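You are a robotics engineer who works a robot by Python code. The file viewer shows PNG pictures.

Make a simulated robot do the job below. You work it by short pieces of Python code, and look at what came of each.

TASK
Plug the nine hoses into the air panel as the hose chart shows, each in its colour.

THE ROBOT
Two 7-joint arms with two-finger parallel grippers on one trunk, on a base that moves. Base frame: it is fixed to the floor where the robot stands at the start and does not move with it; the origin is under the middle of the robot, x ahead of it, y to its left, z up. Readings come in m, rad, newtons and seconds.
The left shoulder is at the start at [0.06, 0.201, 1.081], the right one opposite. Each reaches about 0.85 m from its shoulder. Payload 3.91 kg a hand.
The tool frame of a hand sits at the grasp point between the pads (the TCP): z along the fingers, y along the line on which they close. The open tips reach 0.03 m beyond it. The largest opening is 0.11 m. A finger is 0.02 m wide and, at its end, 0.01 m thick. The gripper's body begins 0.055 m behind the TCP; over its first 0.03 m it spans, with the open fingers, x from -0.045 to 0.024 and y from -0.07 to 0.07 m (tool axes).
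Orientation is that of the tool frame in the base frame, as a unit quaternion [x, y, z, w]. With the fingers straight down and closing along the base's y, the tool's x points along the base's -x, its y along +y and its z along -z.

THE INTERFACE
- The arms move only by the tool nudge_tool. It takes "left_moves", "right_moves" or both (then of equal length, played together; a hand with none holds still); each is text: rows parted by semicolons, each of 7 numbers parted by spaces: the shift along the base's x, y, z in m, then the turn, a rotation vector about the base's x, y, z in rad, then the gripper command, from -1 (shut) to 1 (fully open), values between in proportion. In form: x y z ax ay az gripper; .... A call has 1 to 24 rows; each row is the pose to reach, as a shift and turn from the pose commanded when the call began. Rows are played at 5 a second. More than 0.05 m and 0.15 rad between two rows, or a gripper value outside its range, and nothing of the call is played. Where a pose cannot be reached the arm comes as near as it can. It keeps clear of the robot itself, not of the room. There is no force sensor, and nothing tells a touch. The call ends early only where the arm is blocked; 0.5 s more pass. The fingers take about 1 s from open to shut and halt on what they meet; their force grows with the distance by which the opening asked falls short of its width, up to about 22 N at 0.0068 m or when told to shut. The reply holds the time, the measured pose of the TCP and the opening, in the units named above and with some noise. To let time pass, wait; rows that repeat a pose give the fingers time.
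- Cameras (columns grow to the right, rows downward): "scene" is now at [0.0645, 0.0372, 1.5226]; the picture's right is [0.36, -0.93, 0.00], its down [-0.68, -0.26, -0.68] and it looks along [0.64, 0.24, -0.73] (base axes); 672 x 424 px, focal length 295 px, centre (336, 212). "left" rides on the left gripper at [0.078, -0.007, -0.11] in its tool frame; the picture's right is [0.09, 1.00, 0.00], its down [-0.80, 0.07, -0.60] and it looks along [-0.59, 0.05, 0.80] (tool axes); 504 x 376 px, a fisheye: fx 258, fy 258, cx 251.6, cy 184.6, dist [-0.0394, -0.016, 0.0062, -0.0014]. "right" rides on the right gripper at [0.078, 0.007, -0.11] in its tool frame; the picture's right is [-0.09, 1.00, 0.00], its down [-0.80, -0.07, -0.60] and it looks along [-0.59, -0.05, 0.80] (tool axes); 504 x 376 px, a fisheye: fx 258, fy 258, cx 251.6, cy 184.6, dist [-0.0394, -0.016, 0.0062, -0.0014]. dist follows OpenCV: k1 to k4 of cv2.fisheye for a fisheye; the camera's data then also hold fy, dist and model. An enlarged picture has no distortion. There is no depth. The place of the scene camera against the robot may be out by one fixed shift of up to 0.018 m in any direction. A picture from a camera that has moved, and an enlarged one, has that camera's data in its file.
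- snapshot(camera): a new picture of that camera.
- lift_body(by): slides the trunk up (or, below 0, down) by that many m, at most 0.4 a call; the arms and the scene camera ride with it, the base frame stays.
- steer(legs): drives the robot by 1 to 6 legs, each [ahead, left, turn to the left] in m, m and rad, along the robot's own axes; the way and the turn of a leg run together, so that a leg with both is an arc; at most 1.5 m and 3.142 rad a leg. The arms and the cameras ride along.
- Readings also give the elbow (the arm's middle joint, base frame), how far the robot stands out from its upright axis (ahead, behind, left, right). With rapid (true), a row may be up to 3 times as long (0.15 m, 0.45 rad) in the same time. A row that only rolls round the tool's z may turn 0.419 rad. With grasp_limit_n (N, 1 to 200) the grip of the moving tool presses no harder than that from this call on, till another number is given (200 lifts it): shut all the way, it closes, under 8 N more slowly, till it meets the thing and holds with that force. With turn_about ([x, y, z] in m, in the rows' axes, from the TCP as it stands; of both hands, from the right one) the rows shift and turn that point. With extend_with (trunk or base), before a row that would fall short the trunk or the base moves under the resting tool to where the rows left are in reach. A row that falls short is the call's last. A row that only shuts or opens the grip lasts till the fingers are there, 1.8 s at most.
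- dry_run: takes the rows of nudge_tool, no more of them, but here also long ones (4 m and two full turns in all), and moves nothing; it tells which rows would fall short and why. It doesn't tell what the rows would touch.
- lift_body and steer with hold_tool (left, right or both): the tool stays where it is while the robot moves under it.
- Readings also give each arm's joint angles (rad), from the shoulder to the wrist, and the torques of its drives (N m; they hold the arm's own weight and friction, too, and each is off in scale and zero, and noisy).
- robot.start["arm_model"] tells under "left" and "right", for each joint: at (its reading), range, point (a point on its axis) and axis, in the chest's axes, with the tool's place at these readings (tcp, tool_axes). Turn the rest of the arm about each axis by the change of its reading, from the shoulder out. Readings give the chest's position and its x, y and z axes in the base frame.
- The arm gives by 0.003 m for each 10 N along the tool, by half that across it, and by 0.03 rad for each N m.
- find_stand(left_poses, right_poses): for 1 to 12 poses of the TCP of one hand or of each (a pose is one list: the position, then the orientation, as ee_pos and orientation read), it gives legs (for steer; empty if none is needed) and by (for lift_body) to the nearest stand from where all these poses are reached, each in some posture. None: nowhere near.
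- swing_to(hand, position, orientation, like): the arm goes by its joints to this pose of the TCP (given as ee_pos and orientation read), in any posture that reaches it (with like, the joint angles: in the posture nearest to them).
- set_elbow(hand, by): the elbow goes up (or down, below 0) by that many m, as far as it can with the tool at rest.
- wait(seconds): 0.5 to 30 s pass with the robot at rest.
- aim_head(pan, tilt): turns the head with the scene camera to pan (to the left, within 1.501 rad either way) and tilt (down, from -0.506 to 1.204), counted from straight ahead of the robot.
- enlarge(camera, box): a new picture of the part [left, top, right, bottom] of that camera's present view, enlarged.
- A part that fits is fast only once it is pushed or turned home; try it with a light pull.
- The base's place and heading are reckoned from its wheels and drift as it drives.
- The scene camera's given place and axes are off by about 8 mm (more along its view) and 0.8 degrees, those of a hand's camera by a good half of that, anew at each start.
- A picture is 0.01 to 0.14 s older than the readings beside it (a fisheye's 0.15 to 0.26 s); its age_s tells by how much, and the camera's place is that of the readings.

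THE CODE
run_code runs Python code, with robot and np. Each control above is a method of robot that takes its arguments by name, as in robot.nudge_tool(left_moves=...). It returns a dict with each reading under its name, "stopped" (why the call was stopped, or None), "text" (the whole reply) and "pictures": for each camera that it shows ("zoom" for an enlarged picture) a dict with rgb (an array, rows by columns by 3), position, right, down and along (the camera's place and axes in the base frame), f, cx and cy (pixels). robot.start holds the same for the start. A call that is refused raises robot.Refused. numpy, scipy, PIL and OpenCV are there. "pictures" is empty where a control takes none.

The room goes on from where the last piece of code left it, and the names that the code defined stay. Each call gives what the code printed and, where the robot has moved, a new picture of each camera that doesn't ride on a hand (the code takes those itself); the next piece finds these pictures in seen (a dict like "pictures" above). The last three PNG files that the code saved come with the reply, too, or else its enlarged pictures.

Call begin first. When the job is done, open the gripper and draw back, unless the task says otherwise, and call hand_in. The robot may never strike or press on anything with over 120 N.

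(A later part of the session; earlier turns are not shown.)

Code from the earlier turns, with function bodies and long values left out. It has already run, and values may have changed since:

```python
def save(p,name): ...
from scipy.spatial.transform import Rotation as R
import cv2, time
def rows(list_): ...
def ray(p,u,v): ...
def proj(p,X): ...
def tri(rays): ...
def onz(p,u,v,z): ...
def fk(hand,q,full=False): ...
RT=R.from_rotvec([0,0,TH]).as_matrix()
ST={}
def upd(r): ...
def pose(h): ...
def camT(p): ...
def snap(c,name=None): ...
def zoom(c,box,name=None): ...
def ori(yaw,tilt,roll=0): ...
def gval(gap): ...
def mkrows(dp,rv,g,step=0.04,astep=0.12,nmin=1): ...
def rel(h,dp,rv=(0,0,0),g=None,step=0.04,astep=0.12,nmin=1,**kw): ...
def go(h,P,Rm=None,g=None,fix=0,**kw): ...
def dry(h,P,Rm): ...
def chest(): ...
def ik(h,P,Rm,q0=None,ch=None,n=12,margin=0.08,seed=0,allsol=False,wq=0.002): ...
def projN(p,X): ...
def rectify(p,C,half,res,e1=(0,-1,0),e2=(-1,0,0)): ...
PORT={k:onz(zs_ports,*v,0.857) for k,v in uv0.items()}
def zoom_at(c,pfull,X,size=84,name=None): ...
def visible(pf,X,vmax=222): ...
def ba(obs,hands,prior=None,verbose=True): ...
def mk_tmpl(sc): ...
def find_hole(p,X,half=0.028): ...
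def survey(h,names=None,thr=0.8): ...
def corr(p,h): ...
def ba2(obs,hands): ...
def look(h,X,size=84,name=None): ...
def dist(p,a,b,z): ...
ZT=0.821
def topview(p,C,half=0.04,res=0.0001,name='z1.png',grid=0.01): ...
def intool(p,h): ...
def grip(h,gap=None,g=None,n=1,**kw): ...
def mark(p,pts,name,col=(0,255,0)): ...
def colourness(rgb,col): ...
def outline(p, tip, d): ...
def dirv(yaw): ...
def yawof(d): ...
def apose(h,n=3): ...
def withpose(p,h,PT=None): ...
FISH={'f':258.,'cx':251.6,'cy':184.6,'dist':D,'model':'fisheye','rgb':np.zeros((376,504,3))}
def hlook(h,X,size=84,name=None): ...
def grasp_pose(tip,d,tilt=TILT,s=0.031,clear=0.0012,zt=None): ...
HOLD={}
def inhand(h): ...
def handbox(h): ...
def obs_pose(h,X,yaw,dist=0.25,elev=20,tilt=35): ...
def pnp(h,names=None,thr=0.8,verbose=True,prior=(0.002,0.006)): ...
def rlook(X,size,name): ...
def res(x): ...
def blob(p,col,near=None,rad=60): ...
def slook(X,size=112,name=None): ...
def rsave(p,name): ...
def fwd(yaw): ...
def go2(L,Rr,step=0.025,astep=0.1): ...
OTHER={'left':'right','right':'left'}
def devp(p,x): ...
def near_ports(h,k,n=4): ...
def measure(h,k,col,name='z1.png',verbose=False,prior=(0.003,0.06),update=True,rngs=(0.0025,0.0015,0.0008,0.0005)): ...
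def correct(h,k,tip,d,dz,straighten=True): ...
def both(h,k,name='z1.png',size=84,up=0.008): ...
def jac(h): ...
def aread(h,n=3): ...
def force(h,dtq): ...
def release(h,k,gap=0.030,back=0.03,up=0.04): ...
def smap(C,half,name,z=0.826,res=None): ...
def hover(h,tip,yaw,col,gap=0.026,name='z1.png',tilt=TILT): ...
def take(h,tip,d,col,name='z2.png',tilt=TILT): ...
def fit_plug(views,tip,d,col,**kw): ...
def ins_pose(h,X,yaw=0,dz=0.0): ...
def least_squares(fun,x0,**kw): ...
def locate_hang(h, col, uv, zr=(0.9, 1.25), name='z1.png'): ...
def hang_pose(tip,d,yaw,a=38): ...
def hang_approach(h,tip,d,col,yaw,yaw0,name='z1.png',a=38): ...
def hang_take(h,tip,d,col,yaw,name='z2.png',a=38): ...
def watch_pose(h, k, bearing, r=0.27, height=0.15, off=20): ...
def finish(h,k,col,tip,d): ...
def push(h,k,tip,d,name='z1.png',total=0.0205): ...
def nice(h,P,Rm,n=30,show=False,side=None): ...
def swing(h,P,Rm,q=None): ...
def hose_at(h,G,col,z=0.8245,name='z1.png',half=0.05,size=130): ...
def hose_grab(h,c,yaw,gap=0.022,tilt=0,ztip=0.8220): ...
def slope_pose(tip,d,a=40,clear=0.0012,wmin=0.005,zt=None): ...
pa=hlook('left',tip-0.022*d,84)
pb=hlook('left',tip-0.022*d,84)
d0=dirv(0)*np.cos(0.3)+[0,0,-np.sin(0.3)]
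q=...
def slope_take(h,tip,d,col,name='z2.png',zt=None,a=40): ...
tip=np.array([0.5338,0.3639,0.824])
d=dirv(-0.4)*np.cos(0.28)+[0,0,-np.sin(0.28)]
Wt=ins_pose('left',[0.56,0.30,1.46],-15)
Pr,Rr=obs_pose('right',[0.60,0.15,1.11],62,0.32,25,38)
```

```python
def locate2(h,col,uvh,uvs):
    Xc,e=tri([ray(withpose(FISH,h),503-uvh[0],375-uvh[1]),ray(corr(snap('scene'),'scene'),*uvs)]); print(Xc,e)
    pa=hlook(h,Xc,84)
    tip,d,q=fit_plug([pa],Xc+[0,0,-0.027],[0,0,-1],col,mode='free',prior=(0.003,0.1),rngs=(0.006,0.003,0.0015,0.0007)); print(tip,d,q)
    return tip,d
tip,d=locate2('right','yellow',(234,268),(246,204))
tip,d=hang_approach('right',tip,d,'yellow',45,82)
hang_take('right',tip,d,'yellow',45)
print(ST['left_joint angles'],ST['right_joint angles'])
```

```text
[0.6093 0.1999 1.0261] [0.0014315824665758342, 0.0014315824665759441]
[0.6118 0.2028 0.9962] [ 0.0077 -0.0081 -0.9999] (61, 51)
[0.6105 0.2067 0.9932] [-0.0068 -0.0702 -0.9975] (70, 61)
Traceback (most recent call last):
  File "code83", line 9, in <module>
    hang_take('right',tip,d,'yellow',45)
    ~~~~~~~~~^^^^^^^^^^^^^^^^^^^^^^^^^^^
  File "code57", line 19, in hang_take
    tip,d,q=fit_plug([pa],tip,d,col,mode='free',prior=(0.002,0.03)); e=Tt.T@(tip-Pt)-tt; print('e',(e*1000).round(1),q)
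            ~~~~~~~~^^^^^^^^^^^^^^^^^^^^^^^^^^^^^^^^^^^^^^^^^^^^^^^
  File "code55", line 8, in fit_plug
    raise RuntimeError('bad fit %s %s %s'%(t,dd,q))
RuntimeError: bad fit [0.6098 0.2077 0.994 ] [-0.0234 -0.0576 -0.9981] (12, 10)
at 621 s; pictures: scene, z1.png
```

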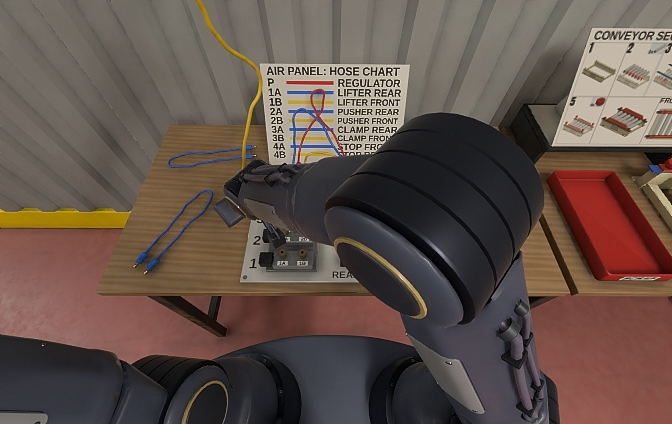

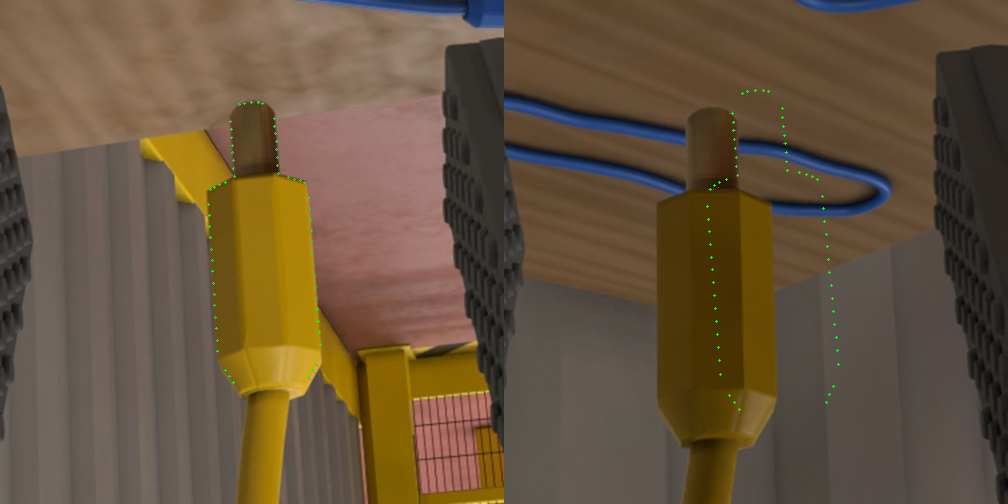

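```python
def recentre(p,tip,d,col,rad=0.018):
    C=tip-d*0.0275; D_=np.linalg.norm(C-p['position']); uv=proj(p,C)
    m=(colourness(p['rgb'],col)>0.5).astype(np.uint8); ppm=p['f']/((C-p['position'])@p['along'])
    k=int(0.010*ppm)|1; m=cv2.morphologyEx(m,cv2.MORPH_OPEN,cv2.getStructuringElement(cv2.MORPH_ELLIPSE,(k,k)))
    n,lab,stats,cen=cv2.connectedComponentsWithStats(m)
    c=[(np.linalg.norm(cen[i]-uv),i) for i in range(1,n) if stats[i,4]>0.5*(0.015*0.026)*ppm**2*0.6]
    if not c or min(c)[0]>rad*ppm: print('recentre: no blob'); return tip
    o,r_=ray(p,*cen[min(c)[1]]); return tip+(o+r_*D_-C)
def fit1(h,tip,d,col,prior=(0.003,0.05),name=None):
    pa=hlook(h,tip-0.022*d,84); t=recentre(pa,tip,d,col)
    t,dd,q=fit_plug([pa],t,d,col,mode='free',prior=prior,rngs=(0.003,0.0015,0.0007),name=name); return t,dd,q,pa
def hang_approach(h,tip,d,col,yaw,yaw0,name='z1.png',a=38):
    P,Rm,tt=hang_pose(tip,d,yaw0,a); grip(h,0.044)
    go(h,P-0.07*fwd(yaw0)+[0,0,0.01],Rm,step=0.02); apose(h,2)
    tip,d,q,pa=fit1(h,tip,d,col,(0.003,0.08))
    P,Rm,tt=hang_pose(tip,d,yaw,a)
    go(h,P-0.045*fwd(yaw),Rm,step=0.02); apose(h,2)
    t2,d2,q,pb=fit1(h,tip,d,col,(0.003,0.08))
    C,e=tri([(p['position'],(t-0.022*dd-p['position'])/np.linalg.norm(t-0.022*dd-p['position'])) for p,t,dd in((pa,tip,d),(pb,t2,d2))])
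    tip,d,q=fit_plug([pa,pb],C+0.022*d2,d2,col,mode='free',prior=(0.005,0.15),name=name,rngs=(0.003,0.0015,0.0007)); print(tip,d,q)
    assert q[1]>85
    return tip,d
def hang_take(h,tip,d,col,yaw,name='z2.png',a=38):
    P,Rm,tt=hang_pose(tip,d,yaw,a)
    go(h,P,Rm,step=0.01); Pt,Tt=apose(h,2)
    tip,d,q,pa=fit1(h,tip,d,col,(0.002,0.03)); e=Tt.T@(tip-Pt)-tt; print('e',(e*1000).round(1),q)
    if np.linalg.norm(e)>0.007: rsave(pa,name); raise RuntimeError('plug moved')
    if np.linalg.norm(e)>0.001: rel(h,Tt@e)
    gap=grip(h,g=-1); Pt,Tt=apose(h,1)
    dd=Tt.T@d; dd[1]=0; dd/=np.linalg.norm(dd); HOLD[h]=(tt,dd)
    t_,d_=inhand(h); pa=hlook(h,t_-0.022*d_,84)
    tip,d,q=fit_plug([pa],t_,d_,col,mode='free',prior=(0.001,0.02),kinds=('pin','cone','sh','tip'),rngs=(0.002,0.001),name=name)
    HOLD[h]=(Tt.T@(tip-Pt),dd); print('gap',ST[h+'_finger_gap'],HOLD[h],q)
rel('right',-0.05*fwd(45),step=0.015); apose('right',3)
tip,d,q,pa=fit1('right',tip,d,'yellow',(0.005,0.08)); print(tip,d,q)
tip,d=hang_approach('right',tip,d,'yellow',45,80)
```

```text
[0.6139 0.2028 0.9939] [-0.07   -0.0506 -0.9963] (63, 61)
[0.6091 0.1984 0.9986] [-0.0081 -0.0193 -0.9998] (103, 77)
Traceback (most recent call last):
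  File "code84", line 37, in <module>
    tip,d=hang_approach('right',tip,d,'yellow',45,80)
          ~~~~~~~~~~~~~^^^^^^^^^^^^^^^^^^^^^^^^^^^^^^
  File "code84", line 22, in hang_approach
    assert q[1]>85
           ^^^^^^^
AssertionError
at 630 s; pictures: scene, z1.png
```

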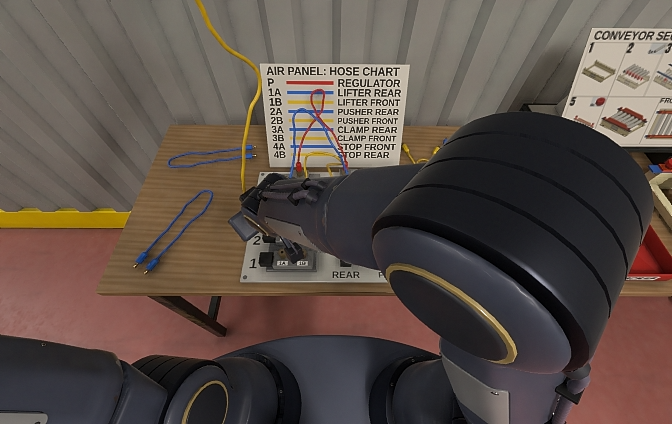

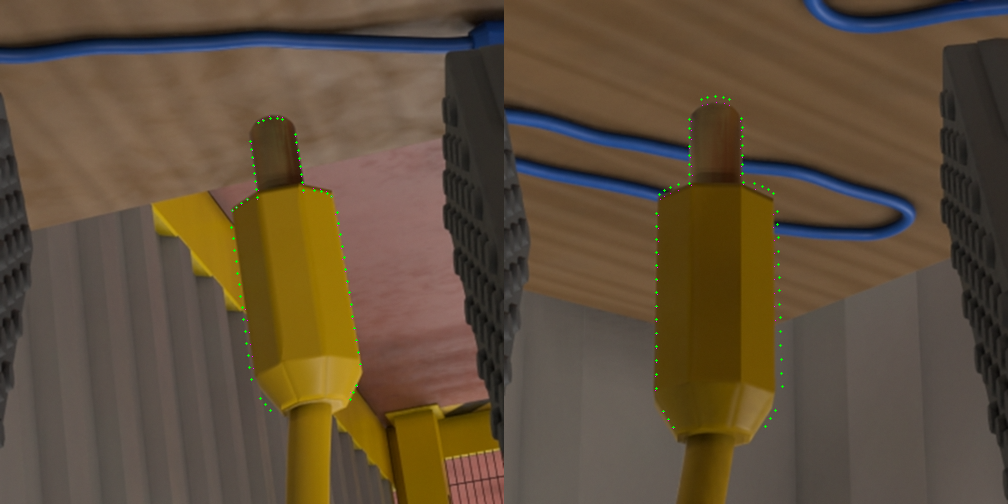

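```python
tip=np.array([0.6115,0.2005,0.996]); d=np.array([-0.03,-0.03,-0.999])
apose('right',2)
tip,d,q,pa=fit1('right',tip,d,'yellow',(0.004,0.04),'z1.png'); print(tip,d,q)
hang_take('right',tip,d,'yellow',45)
print(ST['left_joint angles'],ST['right_joint angles'])
```

```text
[0.6146 0.2033 0.9956] [-0.0568 -0.0427 -0.9975] (63, 63)
e [-1.7 -0.8  1.3] (62, 61)
gap 0.0138 (array([ 0.0166, -0.0003,  0.0476]), array([0.6111, 0.    , 0.7916])) (35, 33)
[-0.094, 0.035, 0.621, 0.96, -0.527, 1.656, 0.141] [-1.07, 0.85, -0.307, 1.688, -0.087, 0.3, 0.133]
at 636 s; pictures: scene, z1.png, z2.png
```

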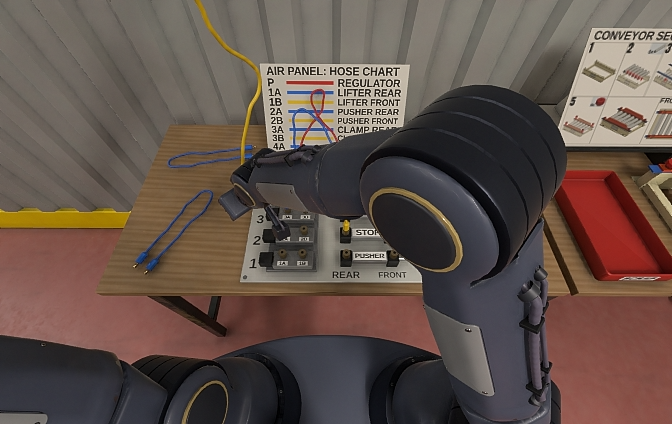

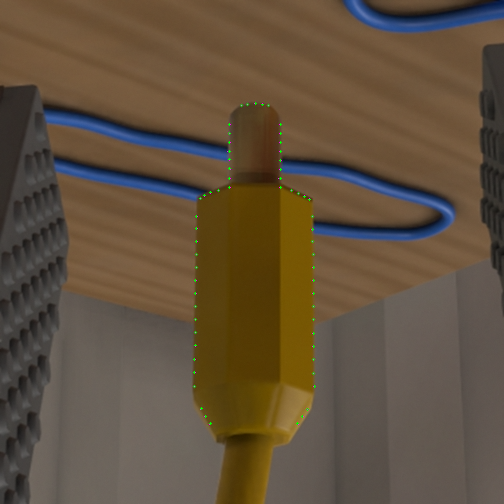

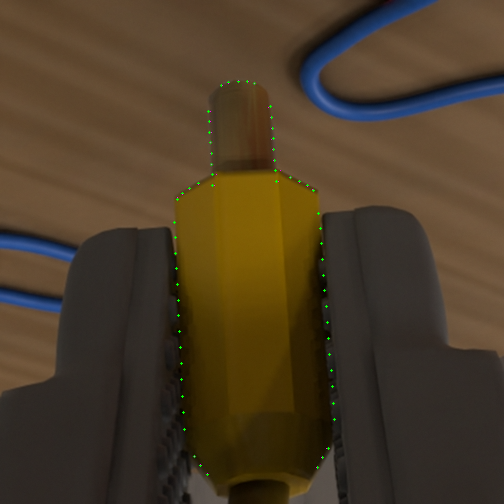

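```python
go2(ins_pose('left',[0.60,0.18,1.40],-15),ins_pose('right',[0.58,0.02,1.12],45))
go2(ins_pose('left',[0.61,0.12,1.14],-5),ins_pose('right',[0.67,-0.14,1.12],60))
W=watch_pose('right','3B',84,0.34,0.17); print(W[0],dry('right',*W))
go2(ins_pose('left',PORT['3B']+[-0.055,0,0.045],-5),W,step=0.02)
rsave(snap('right'),'right.png')
go('left',*ins_pose('left',PORT['3B'],-5,0.03),step=0.015)
go('left',*ins_pose('left',PORT['3B'],-5,0.013),step=0.015)
tip,d=measure('left','3B','yellow','z1.png'); print(ST['left_joint angles'],ST['right_joint angles'])
```

```text
[ 0.7265 -0.1336  1.0146] every row is in reach
off mm [-2.1  0.3 12.2] lean deg [ 0.7 -0.5] (58, 48) vs held [-0.8  0.   0.8] devs [array([-0.3,  0.4, -0.3, -0.6, -1.3,  0.3]), array([-0.3, -0.1, -0.5, -1.9,  1. ,  0.9])]
[0.129, 0.838, 0.466, 2.101, -2.218, 0.766, 1.991] [-0.124, 0.628, -0.258, 1.695, 0.698, 0.681, -1.747]
at 649 s; pictures: scene, right.png, z1.png
```

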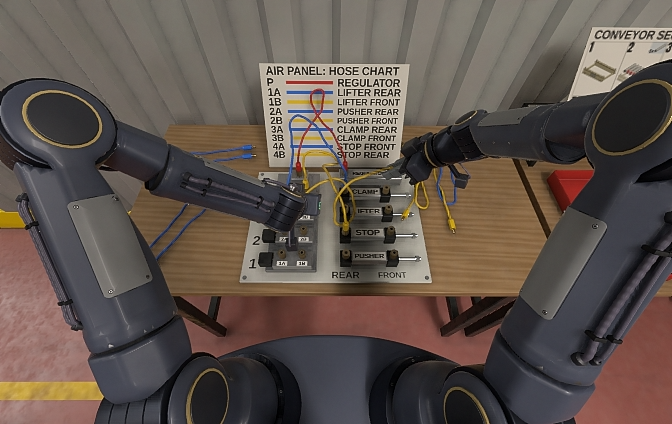

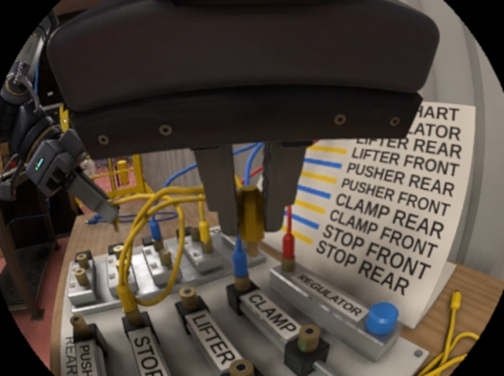

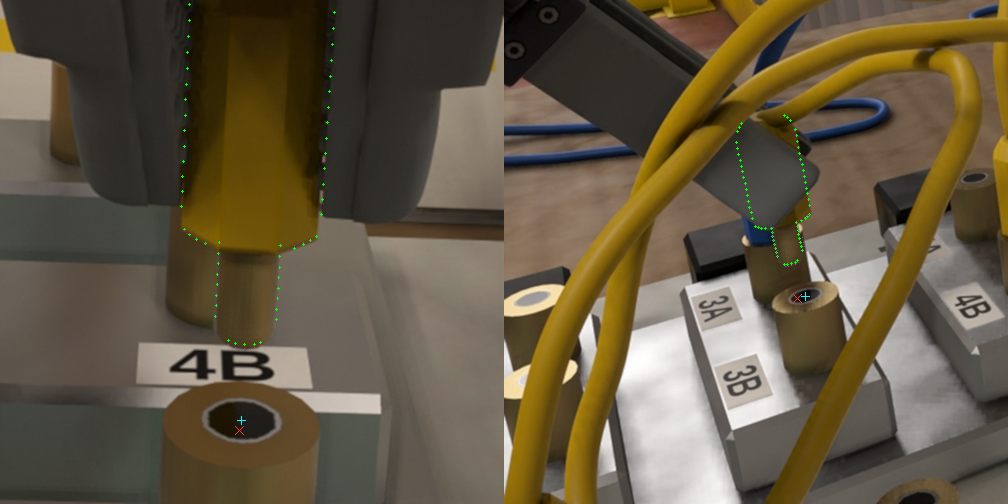

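```python
ok=finish('left','3B','yellow',tip,d)
if ok:
    release('left','3B',back=0.04,up=0.035)
    go('left',[0.54,0.22,1.06],ori(-40,40)); grip('left',0.07)
    rsave(snap('left'),'left.png')
```

```text
off mm [-0.6 -0.5  4.5] lean deg [0.4 0.1] (58, 54) vs held [-0.2  0.2  0.1] devs [array([-0.8,  0.3, -0.4, -0.9, -1.2,  0.3]), array([-0.3, -0.1, -0.5, -2. ,  0.9,  1. ])]
5.0:4.0/-3N 11.0:6.4/-5N 15.0:12.0/-9N 18.0:12.3/-9N 20.5:12.4/-18N 12.7:12.2/7N HOME
at 669 s; pictures: scene, z1.png, z2.png, left.png
```

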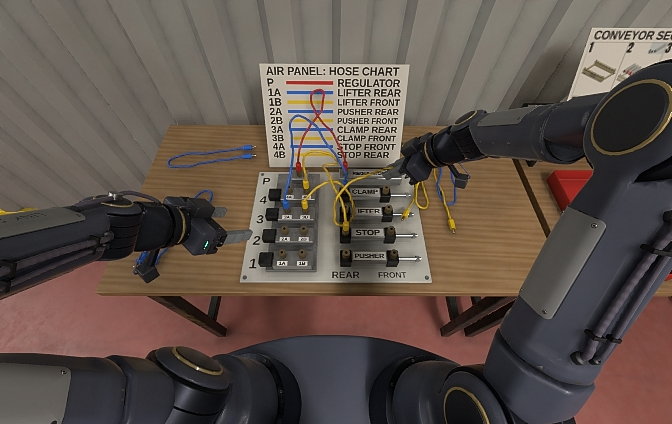

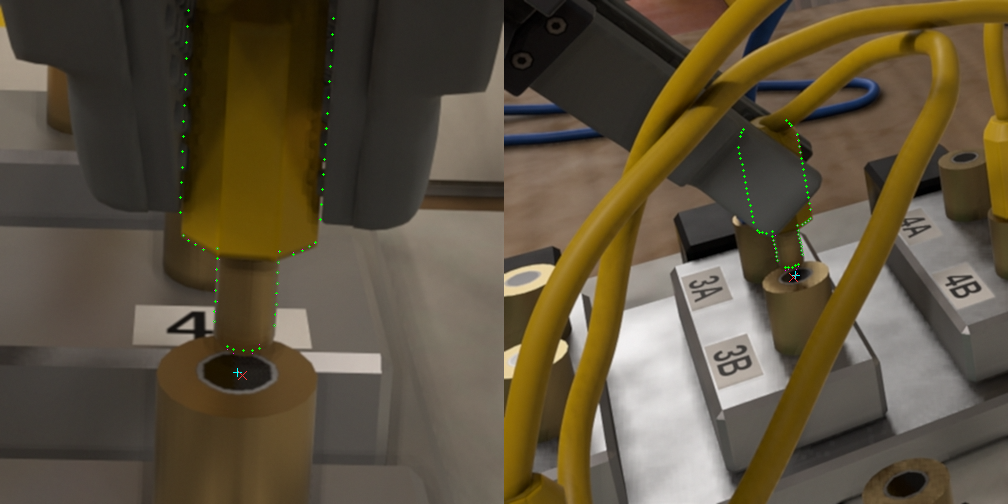

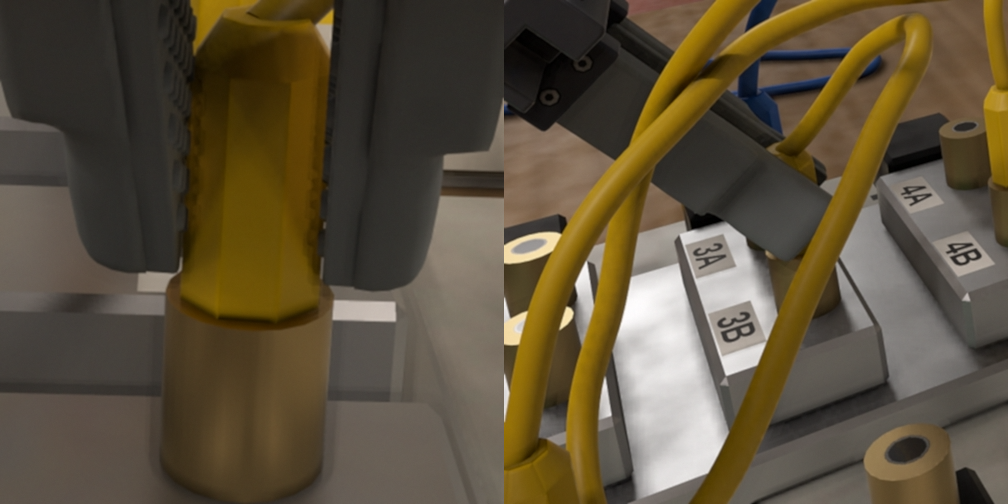

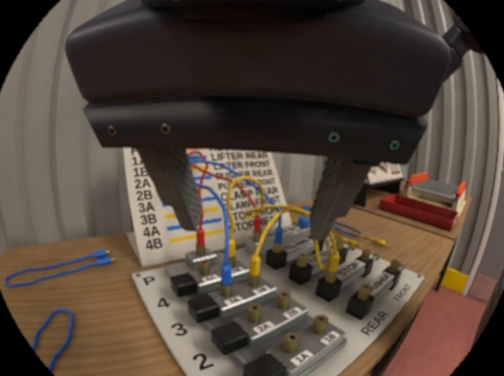

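```python
go('left',[0.53,0.22,1.06],ori(-48,52))
go('right',*ins_pose('right',[0.72,-0.15,1.16],64),step=0.02)
rsave(hlook('left',[0.72,0.0,1.0],190),'z1.png')
zoom('scene',[260,70,460,270],'z2.png');
```

```text
at 673 s; pictures: scene, z1.png, z2.png
```

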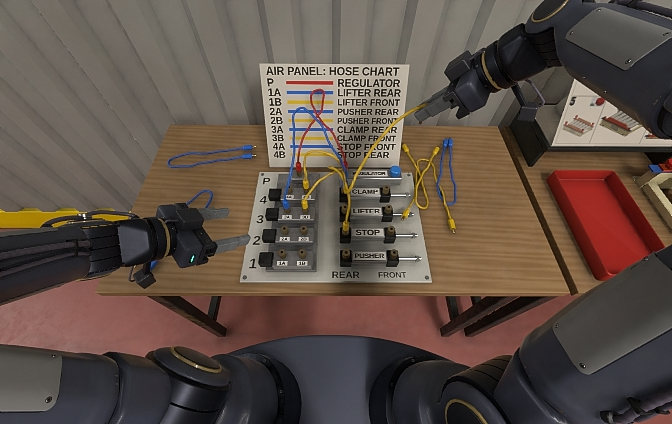

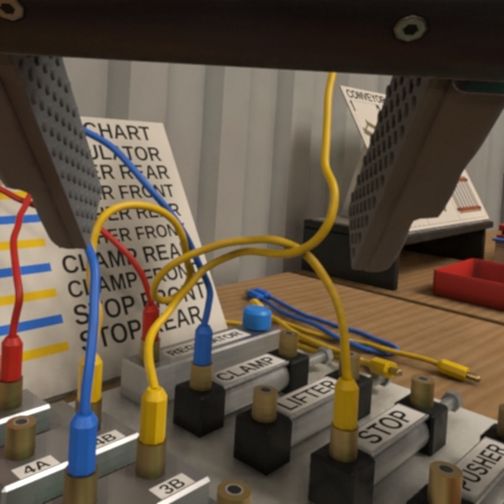

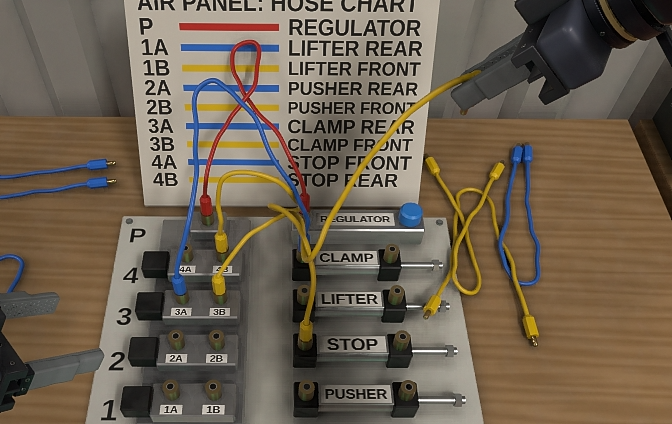

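```python
print(dry('right',*ins_pose('right',[0.83,-0.20,1.08],50)))
go('right',*ins_pose('right',[0.83,-0.20,1.08],50),step=0.02)
rsave(hlook('left',[0.72,0.0,0.97],190),'z1.png')
go('right',*ins_pose('right',[0.81,-0.20,0.96],55),step=0.02)
go('right',*ins_pose('right',PORT['CLF'],60,0.04),step=0.02)
rsave(hlook('left',[0.72,0.0,0.95],190),'z3.png')
zoom('scene',[260,100,460,270],'z2.png');
```

```text
every row is in reach
at 678 s; pictures: scene, z1.png, z3.png, z2.png
```

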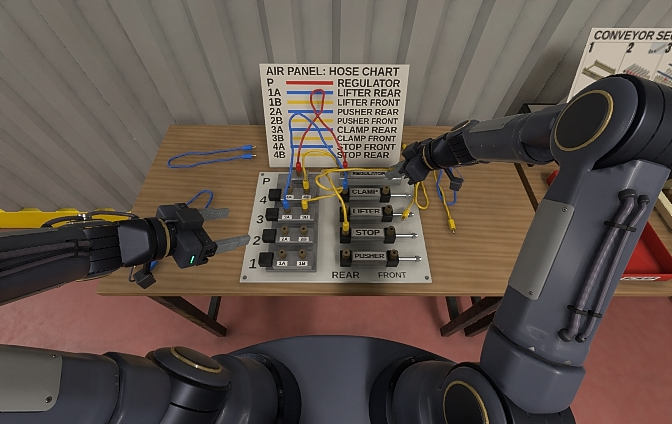

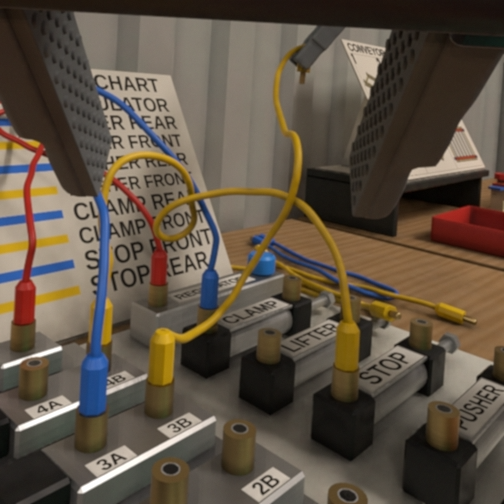

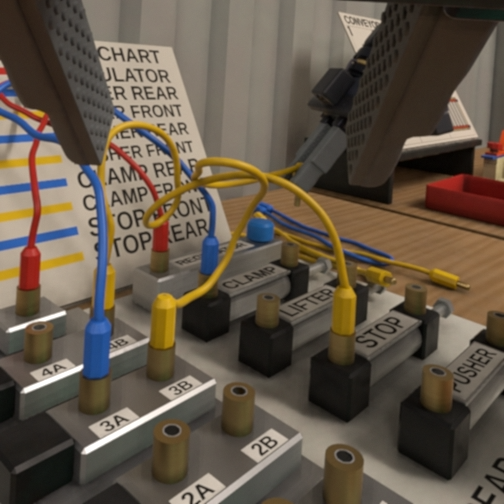

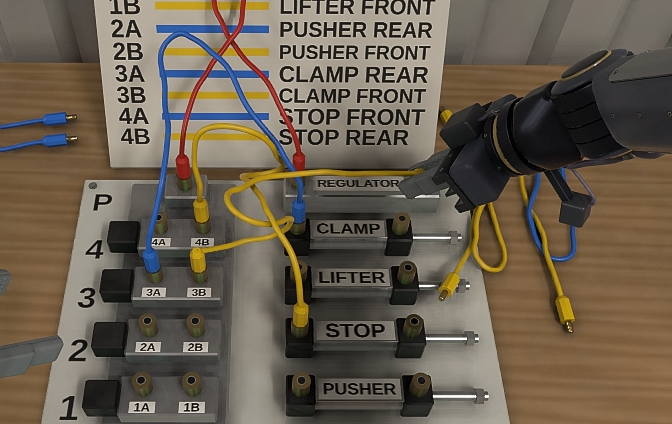

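```python
Lp=obs_pose('left',PORT['CLF'],-22,0.37,27,33); print(Lp[0],dry('left',*Lp))
go('left',[0.54,0.08,1.08],ori(-35,35))
go('left',*Lp); print(ST['left_joint angles'],RT.T@np.array(ST['left_elbow']))
go('right',*ins_pose('right',PORT['CLF'],60,0.013),step=0.015)
tip,d=measure('right','CLF','yellow','z1.png')
```

```text
[ 0.5881 -0.0538  0.999 ] every row is in reach
[1.758, -0.888, 2.332, 2.098, -1.909, -0.143, 2.334] [0.293  0.0333 1.4138]
off mm [-2.3 -1.8 13. ] lean deg [-0.6 -1.6] (40, 38) vs held [ 0.1 -0.3 -0.1] devs [array([-0.2,  0.2,  0.1,  0.3,  0.1,  0.4]), array([-0.6,  0.6, -0.1,  1. ,  1.7, -0.2])]
at 684 s; pictures: scene, z1.png
```

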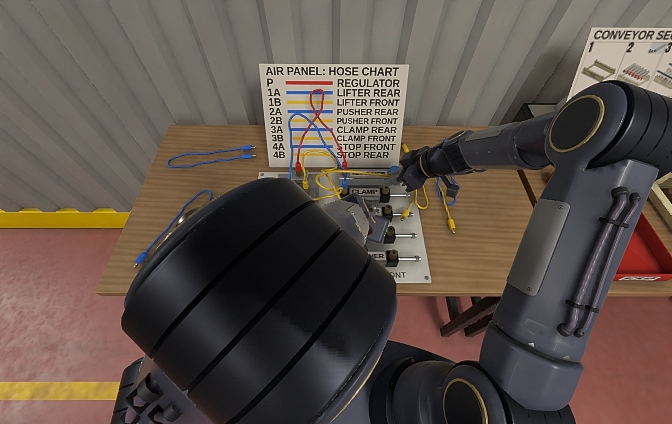

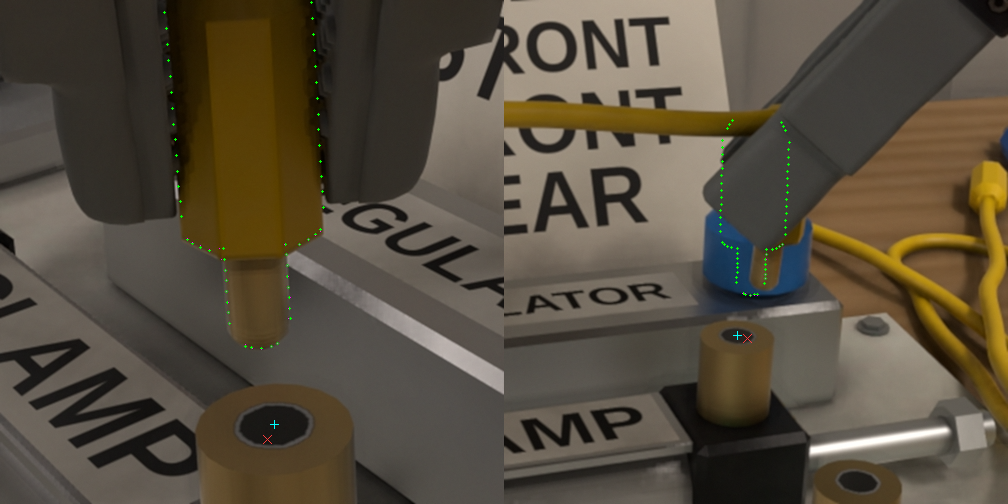

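```python
def measure(h,k,col,name='z1.png',verbose=False,prior=(0.003,0.06),update=True,rngs=(0.0015,0.0008,0.0005),offs=(0,-2,2,-4,4,-6,6)):
    o=OTHER[h]; apose(h,2)
    views=[]; t_,d_=inhand(h); devs={}
    for c in(h,o):
        x=pnp(c,near_ports(c,k),thr=0.72,verbose=verbose); devs[c]=x
        if x is None: print('no port seen by',c)
        p=hlook(c,t_-0.012*d_,84); views.append(devp(p,x))
    x=devs[h] if devs[h] is not None else np.zeros(6); cam=withpose(FISH,h)['position']; P,T=pose(h)
    Q=R.from_rotvec(x[3:]); t0=cam+x[:3]+Q.apply(t_-cam); d0=Q.apply(d_)
    rr=t0-views[0]['position']; rr/=np.linalg.norm(rr); best=None; sc=[]
    kw=dict(mode='free',vk=[('pin','sh','tip'),('pin','sh','tip','side','cone')],prior=prior,ny=Q.apply(T[:,1]))
    for of in offs:
        try: t,d,q=fit_plug(views,t0+rr*of*0.001,d0,col,rngs=rngs,**kw)
        except RuntimeError: continue
        sc.append((of,q[1],round(float((t-t0)@rr*1000),1)))
        if best is None or q[1]>best[2][1]: best=(t,d,q)
    if len(offs)>1: print(sc)
    tip,d,q=fit_plug(views,best[0],best[1],col,rngs=(0.0008,0.0005),name=name,flip=[PORT[k]],**kw)
    if update: HOLD[h]=(T.T@(cam+Q.inv().apply(tip-cam-x[:3])-P),T.T@Q.inv().apply(d))
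    print('off mm',((tip-PORT[k])*1000).round(1),'lean deg',np.degrees(d[:2]).round(1),q,'vs held',((tip-t0)*1000).round(1),'devs',[None if v is None else (v*1000).round(1) for v in devs.values()])
    return tip,d
def finish(h,k,col,tip,d):
    for i in range(3):
        correct(h,k,tip,d,0.0045)
        tip,d=measure(h,k,col,'z1.png',prior=(0.0015,0.03),offs=(0,))
        if np.linalg.norm((tip-PORT[k])[:2])<0.0011: break
    else: print('not centred'); return False
    return push(h,k,tip,d,'z2.png')
tip,d=measure('right','CLF','yellow','z1.png')
```

```text
[(0, 36, 0.1), (-2, 50, -3.7), (2, 35, 3.7), (-4, 51, -3.8), (4, 39, 4.0), (-6, 52, -4.0), (6, 39, 4.0)]
off mm [-4.2 -4.4 15. ] lean deg [-0.3 -1. ] (57, 52) vs held [-2.  -2.7  1.9] devs [array([-0.1,  0.2,  0.1,  0.3,  0. ,  0.3]), array([-0.5,  0.4, -0.1,  0.8,  3.2,  0.3])]
at 685 s; pictures: scene, z1.png
```

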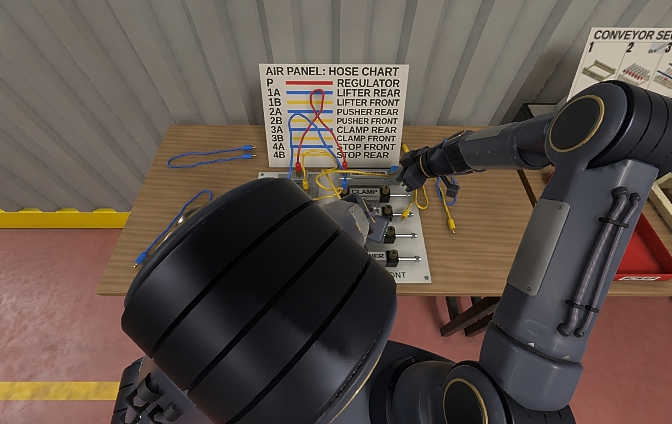

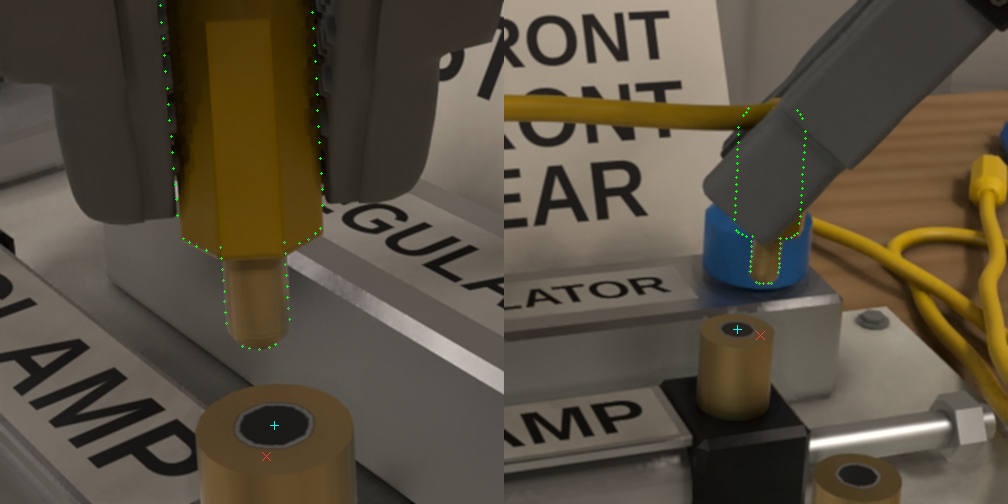

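```python
ok=finish('right','CLF','yellow',tip,d)
if ok:
    release('right','CLF',back=0.04,up=0.035)
    go('right',pose('right')[0]-0.06*fwd(60)+[0,0,0.05],None)
    rsave(hlook('left',PORT['CLF']+[0,0.04,0.03],150),'left.png')
```

```text
off mm [ 0.2 -0.5  4.9] lean deg [0.2 0.2] (54, 48) vs held [-0.2 -0.7  0.5] devs [array([ 0.3, -0.1,  0.2,  0.1, -0.4, -0.4]), array([-0.9,  0.7,  0.1,  0.9,  0.3, -0.2])]
5.0:3.5/-3N 11.0:7.3/-9N 15.0:8.0/-13N 18.0:9.2/-17N 20.5:12.8/-15N 13.1:12.7/5N HOME
at 703 s; pictures: scene, z1.png, z2.png, left.png
```

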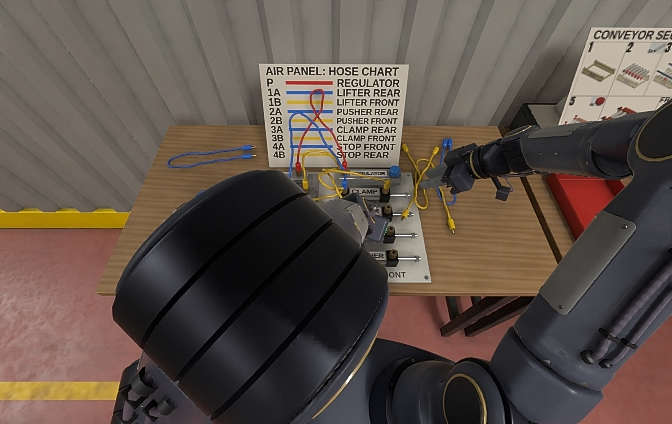

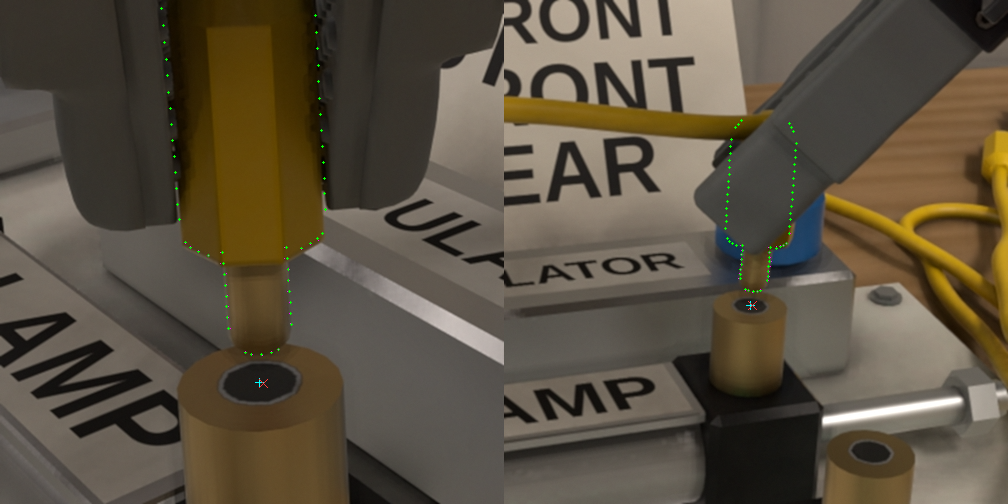

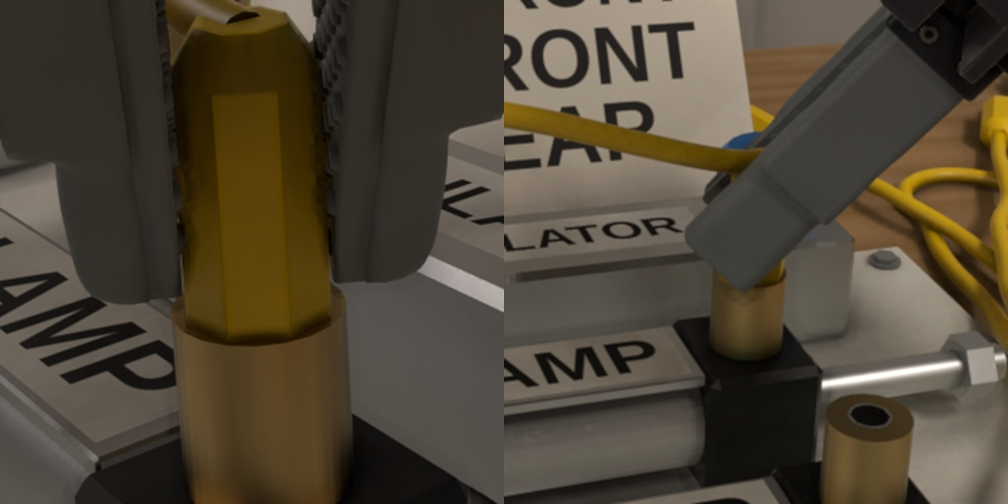

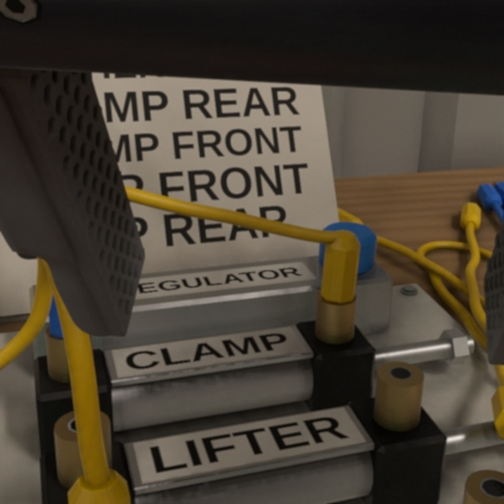

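```python
go('left',[0.55,0.05,1.12],ori(-30,30))
go('left',[0.55,0.35,1.18],ori(-20,15))
swing('left',[0.55,0.45,1.18],ori(-10,10))
grip('right',g=1.0)
go('right',[0.80,-0.32,1.06],ori(20,10))
go('right',[0.82,-0.31,0.99],ori(0,5)); apose('right',1); print(ST['right_joint angles'])
pa=hlook('right',[0.85,-0.28,0.83],200); topview(pa,[0.85,-0.29,0.828],0.16,0.0004,'z1.png',grid=0.05);
```

```text
left [0.504, -0.002, 0.003, 1.602, -0.199, 1.241, -0.674] [0.24 0.32 1.44]
[-0.206, 1.04, -0.834, 0.991, 0.417, 1.129, -0.398]
at 719 s; pictures: scene, z1.png
```

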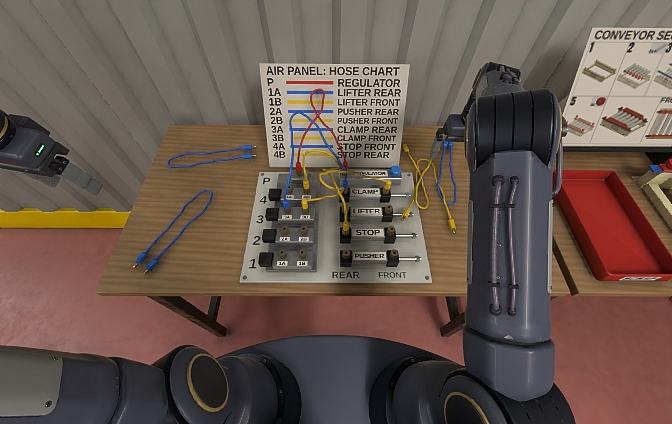

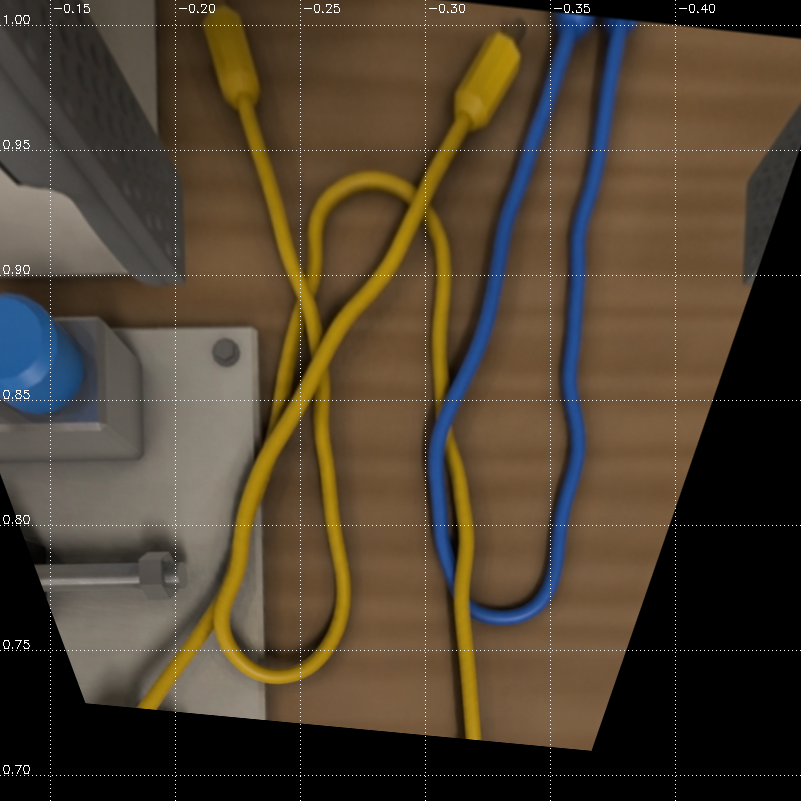

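```python
grip('right',0.04)
go('right',[0.815,-0.265,0.92],ori(0,-5),step=0.025); apose('right',1)
c,yaw=hose_at('right',[0.81,-0.262],'yellow',z=0.825)
hose_grab('right',c,yaw,gap=0.02)
rel('right',[0,0,0.04],step=0.01); print(ST['right_finger_gap'])
go('right',[0.80,-0.32,1.02],ori(yaw,0),step=0.015)
zoom('scene',[350,100,550,270],'z2.png');
```

```text
[ 0.8104 -0.2631] 5.7
at [-0.1 -0.5  0. ]
gap 0.0055
0.0055
at 732 s; pictures: scene, z1.png, z2.png
```

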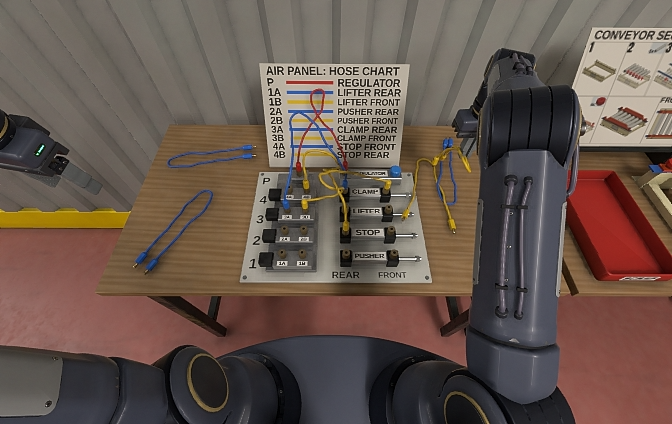

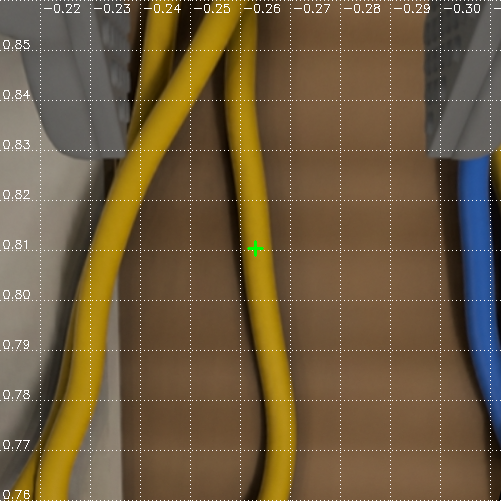

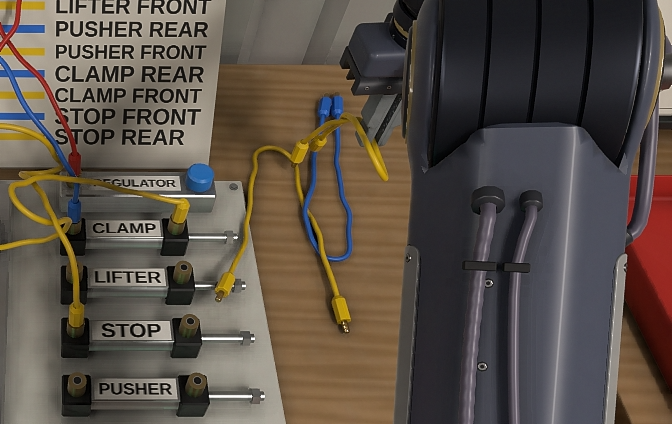

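```python
go('right',[0.76,-0.38,1.16],ori(5,0),step=0.02)
go('right',[0.70,-0.42,1.22],ori(5,0),step=0.02)
print(ST['text'].split('right joints allow')[1][:50], ST['right_joint angles'])
zoom('scene',[380,40,640,280],'z1.png')
go('right',[0.70,-0.42,1.22],ori(-85,0),astep=0.1)
print(dry('right',[0.70,-0.42,1.22],ori(-172,0)))
go('right',[0.70,-0.42,1.22],ori(-172,0),astep=0.1); upd(robot.wait(seconds=2))
go('left',[0.52,0.05,1.20],ori(-65,50))
rsave(hlook('left',[0.68,-0.42,1.03],150),'z2.png')
```

```text
a turn about the tool's z of: [4.014, -2.618]
tru [-0.216, 0.602, -0.942, 0.894, 0.187, 1.644, -0.625]
every row is in reach
at 749 s; pictures: scene, z1.png, z2.png
```

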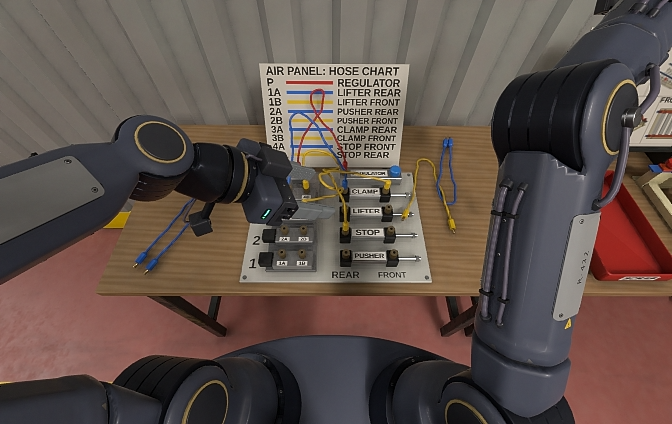

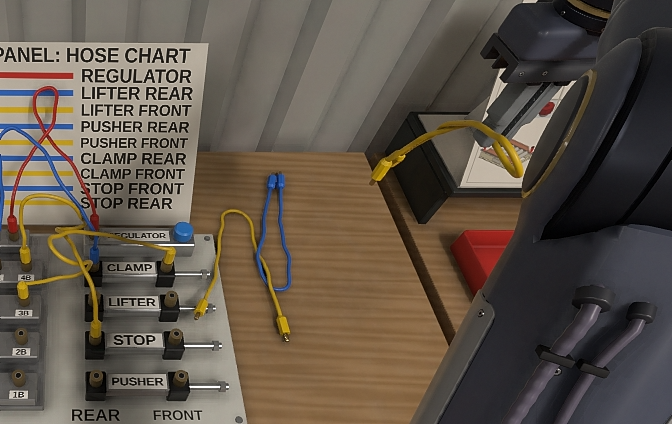

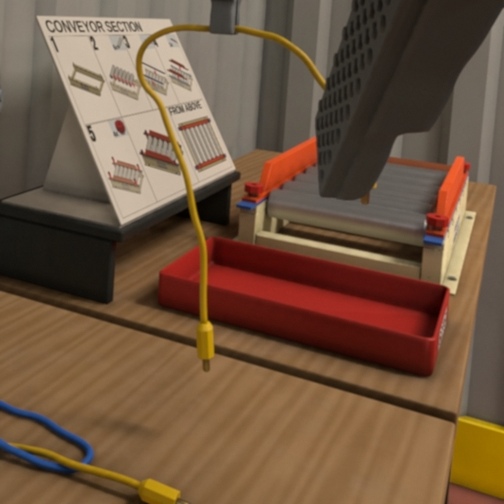

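```python
go('right',[0.66,-0.36,1.30],ori(-130,0),step=0.02,astep=0.1)
go('right',[0.62,-0.26,1.33],ori(-90,0),step=0.02,astep=0.1)
Pl,Rl=obs_pose('left',[0.62,-0.21,1.04],-62,0.33,25,38); print(Pl)
grip('left',0.05); go('left',Pl,Rl); upd(robot.wait(seconds=2))
rsave(snap('left'),'left.png'); print(ST['left_joint angles'],ST['right_joint angles'])
```

```text
[ 0.5468 -0.058   1.1408]
[-0.408, 0.276, 0.33, 2.054, -0.216, 0.445, -0.26] [-1.011, 0.548, -1.513, 1.065, 0.25, 1.866, 1.225]
at 757 s; pictures: scene, left.png
```

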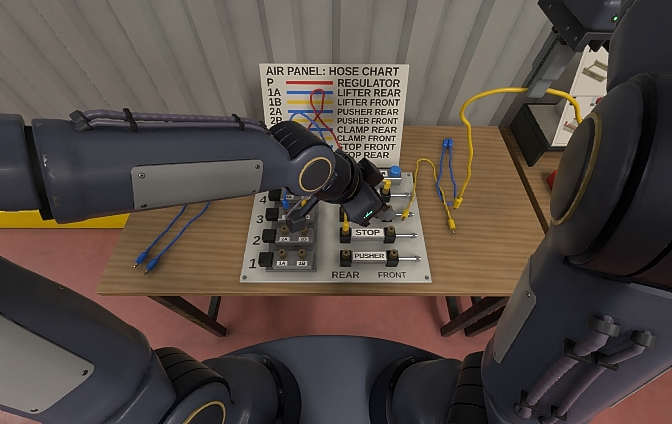

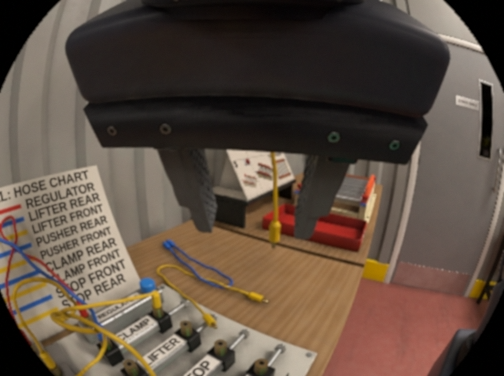

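```python
def locate2(h,col,uvh,uvs):
    Xc,e=tri([ray(withpose(FISH,h),503-uvh[0],375-uvh[1]),ray(corr(snap('scene'),'scene'),*uvs)]); print(Xc,e)
    tip,d,q,pa=fit1(h,Xc+[0,0,-0.0275],np.array([0,0,-1.]),col,(0.002,0.08)); print(tip,d,q)
    return tip,d
def hang_get(h,tip,d,col,yaw,a=38):
    P,Rm,tt=hang_pose(tip,d,yaw,a); grip(h,0.044)
    go(h,P-0.09*fwd(yaw)+[0,0,0.02],Rm,step=0.025)
    go(h,P-0.04*fwd(yaw),Rm,step=0.02); apose(h,3)
    tip,d,q,pa=fit1(h,tip,d,col,(0.003,0.04),'z1.png'); print(tip,d,q); assert q[1]>40
    hang_take(h,tip,d,col,yaw,a=a)
tip,d=locate2('left','yellow',(275,231),(458,203))
hang_get('left',tip,d,'yellow',-60)
```

```text
[ 0.6252 -0.2599  1.0225] [9.226790450368181e-05, 9.226790450360129e-05]
[ 0.6277 -0.2606  0.9957] [ 0.0321 -0.0685 -0.9971] (62, 53)
[ 0.6278 -0.2613  0.9972] [ 0.0289 -0.0767 -0.9966] (58, 53)
e [-3.4  1.4  3.3] (60, 54)
gap 0.0147 (array([ 0.0181, -0.0004,  0.0479]), array([0.6066, 0.    , 0.795 ])) (33, 25)
at 767 s; pictures: scene, z1.png, z2.png
```

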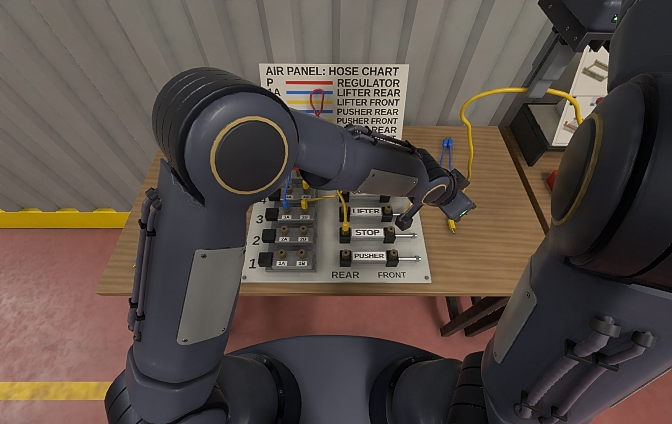

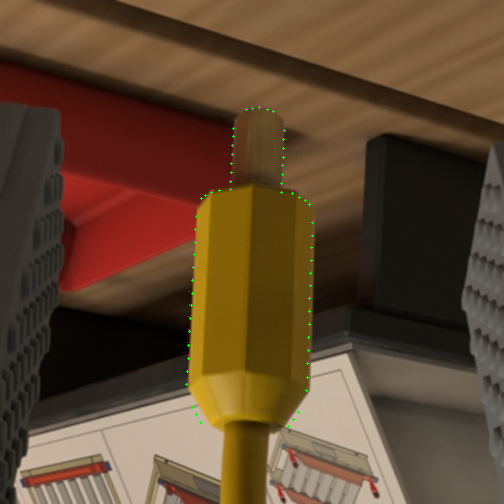

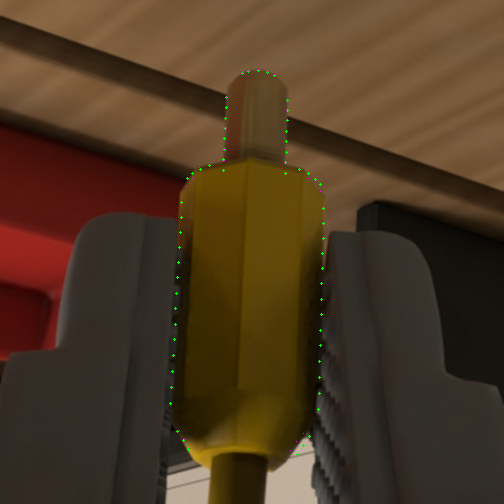

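```python
go2(ins_pose('left',[0.61,-0.19,1.10],-60),([0.62,-0.40,1.26],ori(-90,0)),step=0.02)
go2(ins_pose('left',[0.60,-0.19,1.25],-60),([0.62,-0.42,1.22],ori(-90,0)),step=0.02)
A=ins_pose('left',[0.60,-0.22,1.37],-60); print(dry('left',*A))
go2(A,([0.62,-0.40,1.25],ori(-90,0)),step=0.02)
snap('scene','z1.png')
grip('right',0.06,grasp_limit_n=200)
rel('right',[0,-0.08,0.04],step=0.02)
upd(robot.wait(seconds=4)); print(ST['left_joint angles'],ST['right_joint angles'])
```

```text
every row is in reach
[-0.916, 0.716, 0.223, 0.635, -0.297, 1.45, -0.059] [-0.229, 0.536, -1.302, 0.803, 0.328, 1.857, 0.766]
at 781 s; pictures: scene, z1.png
```

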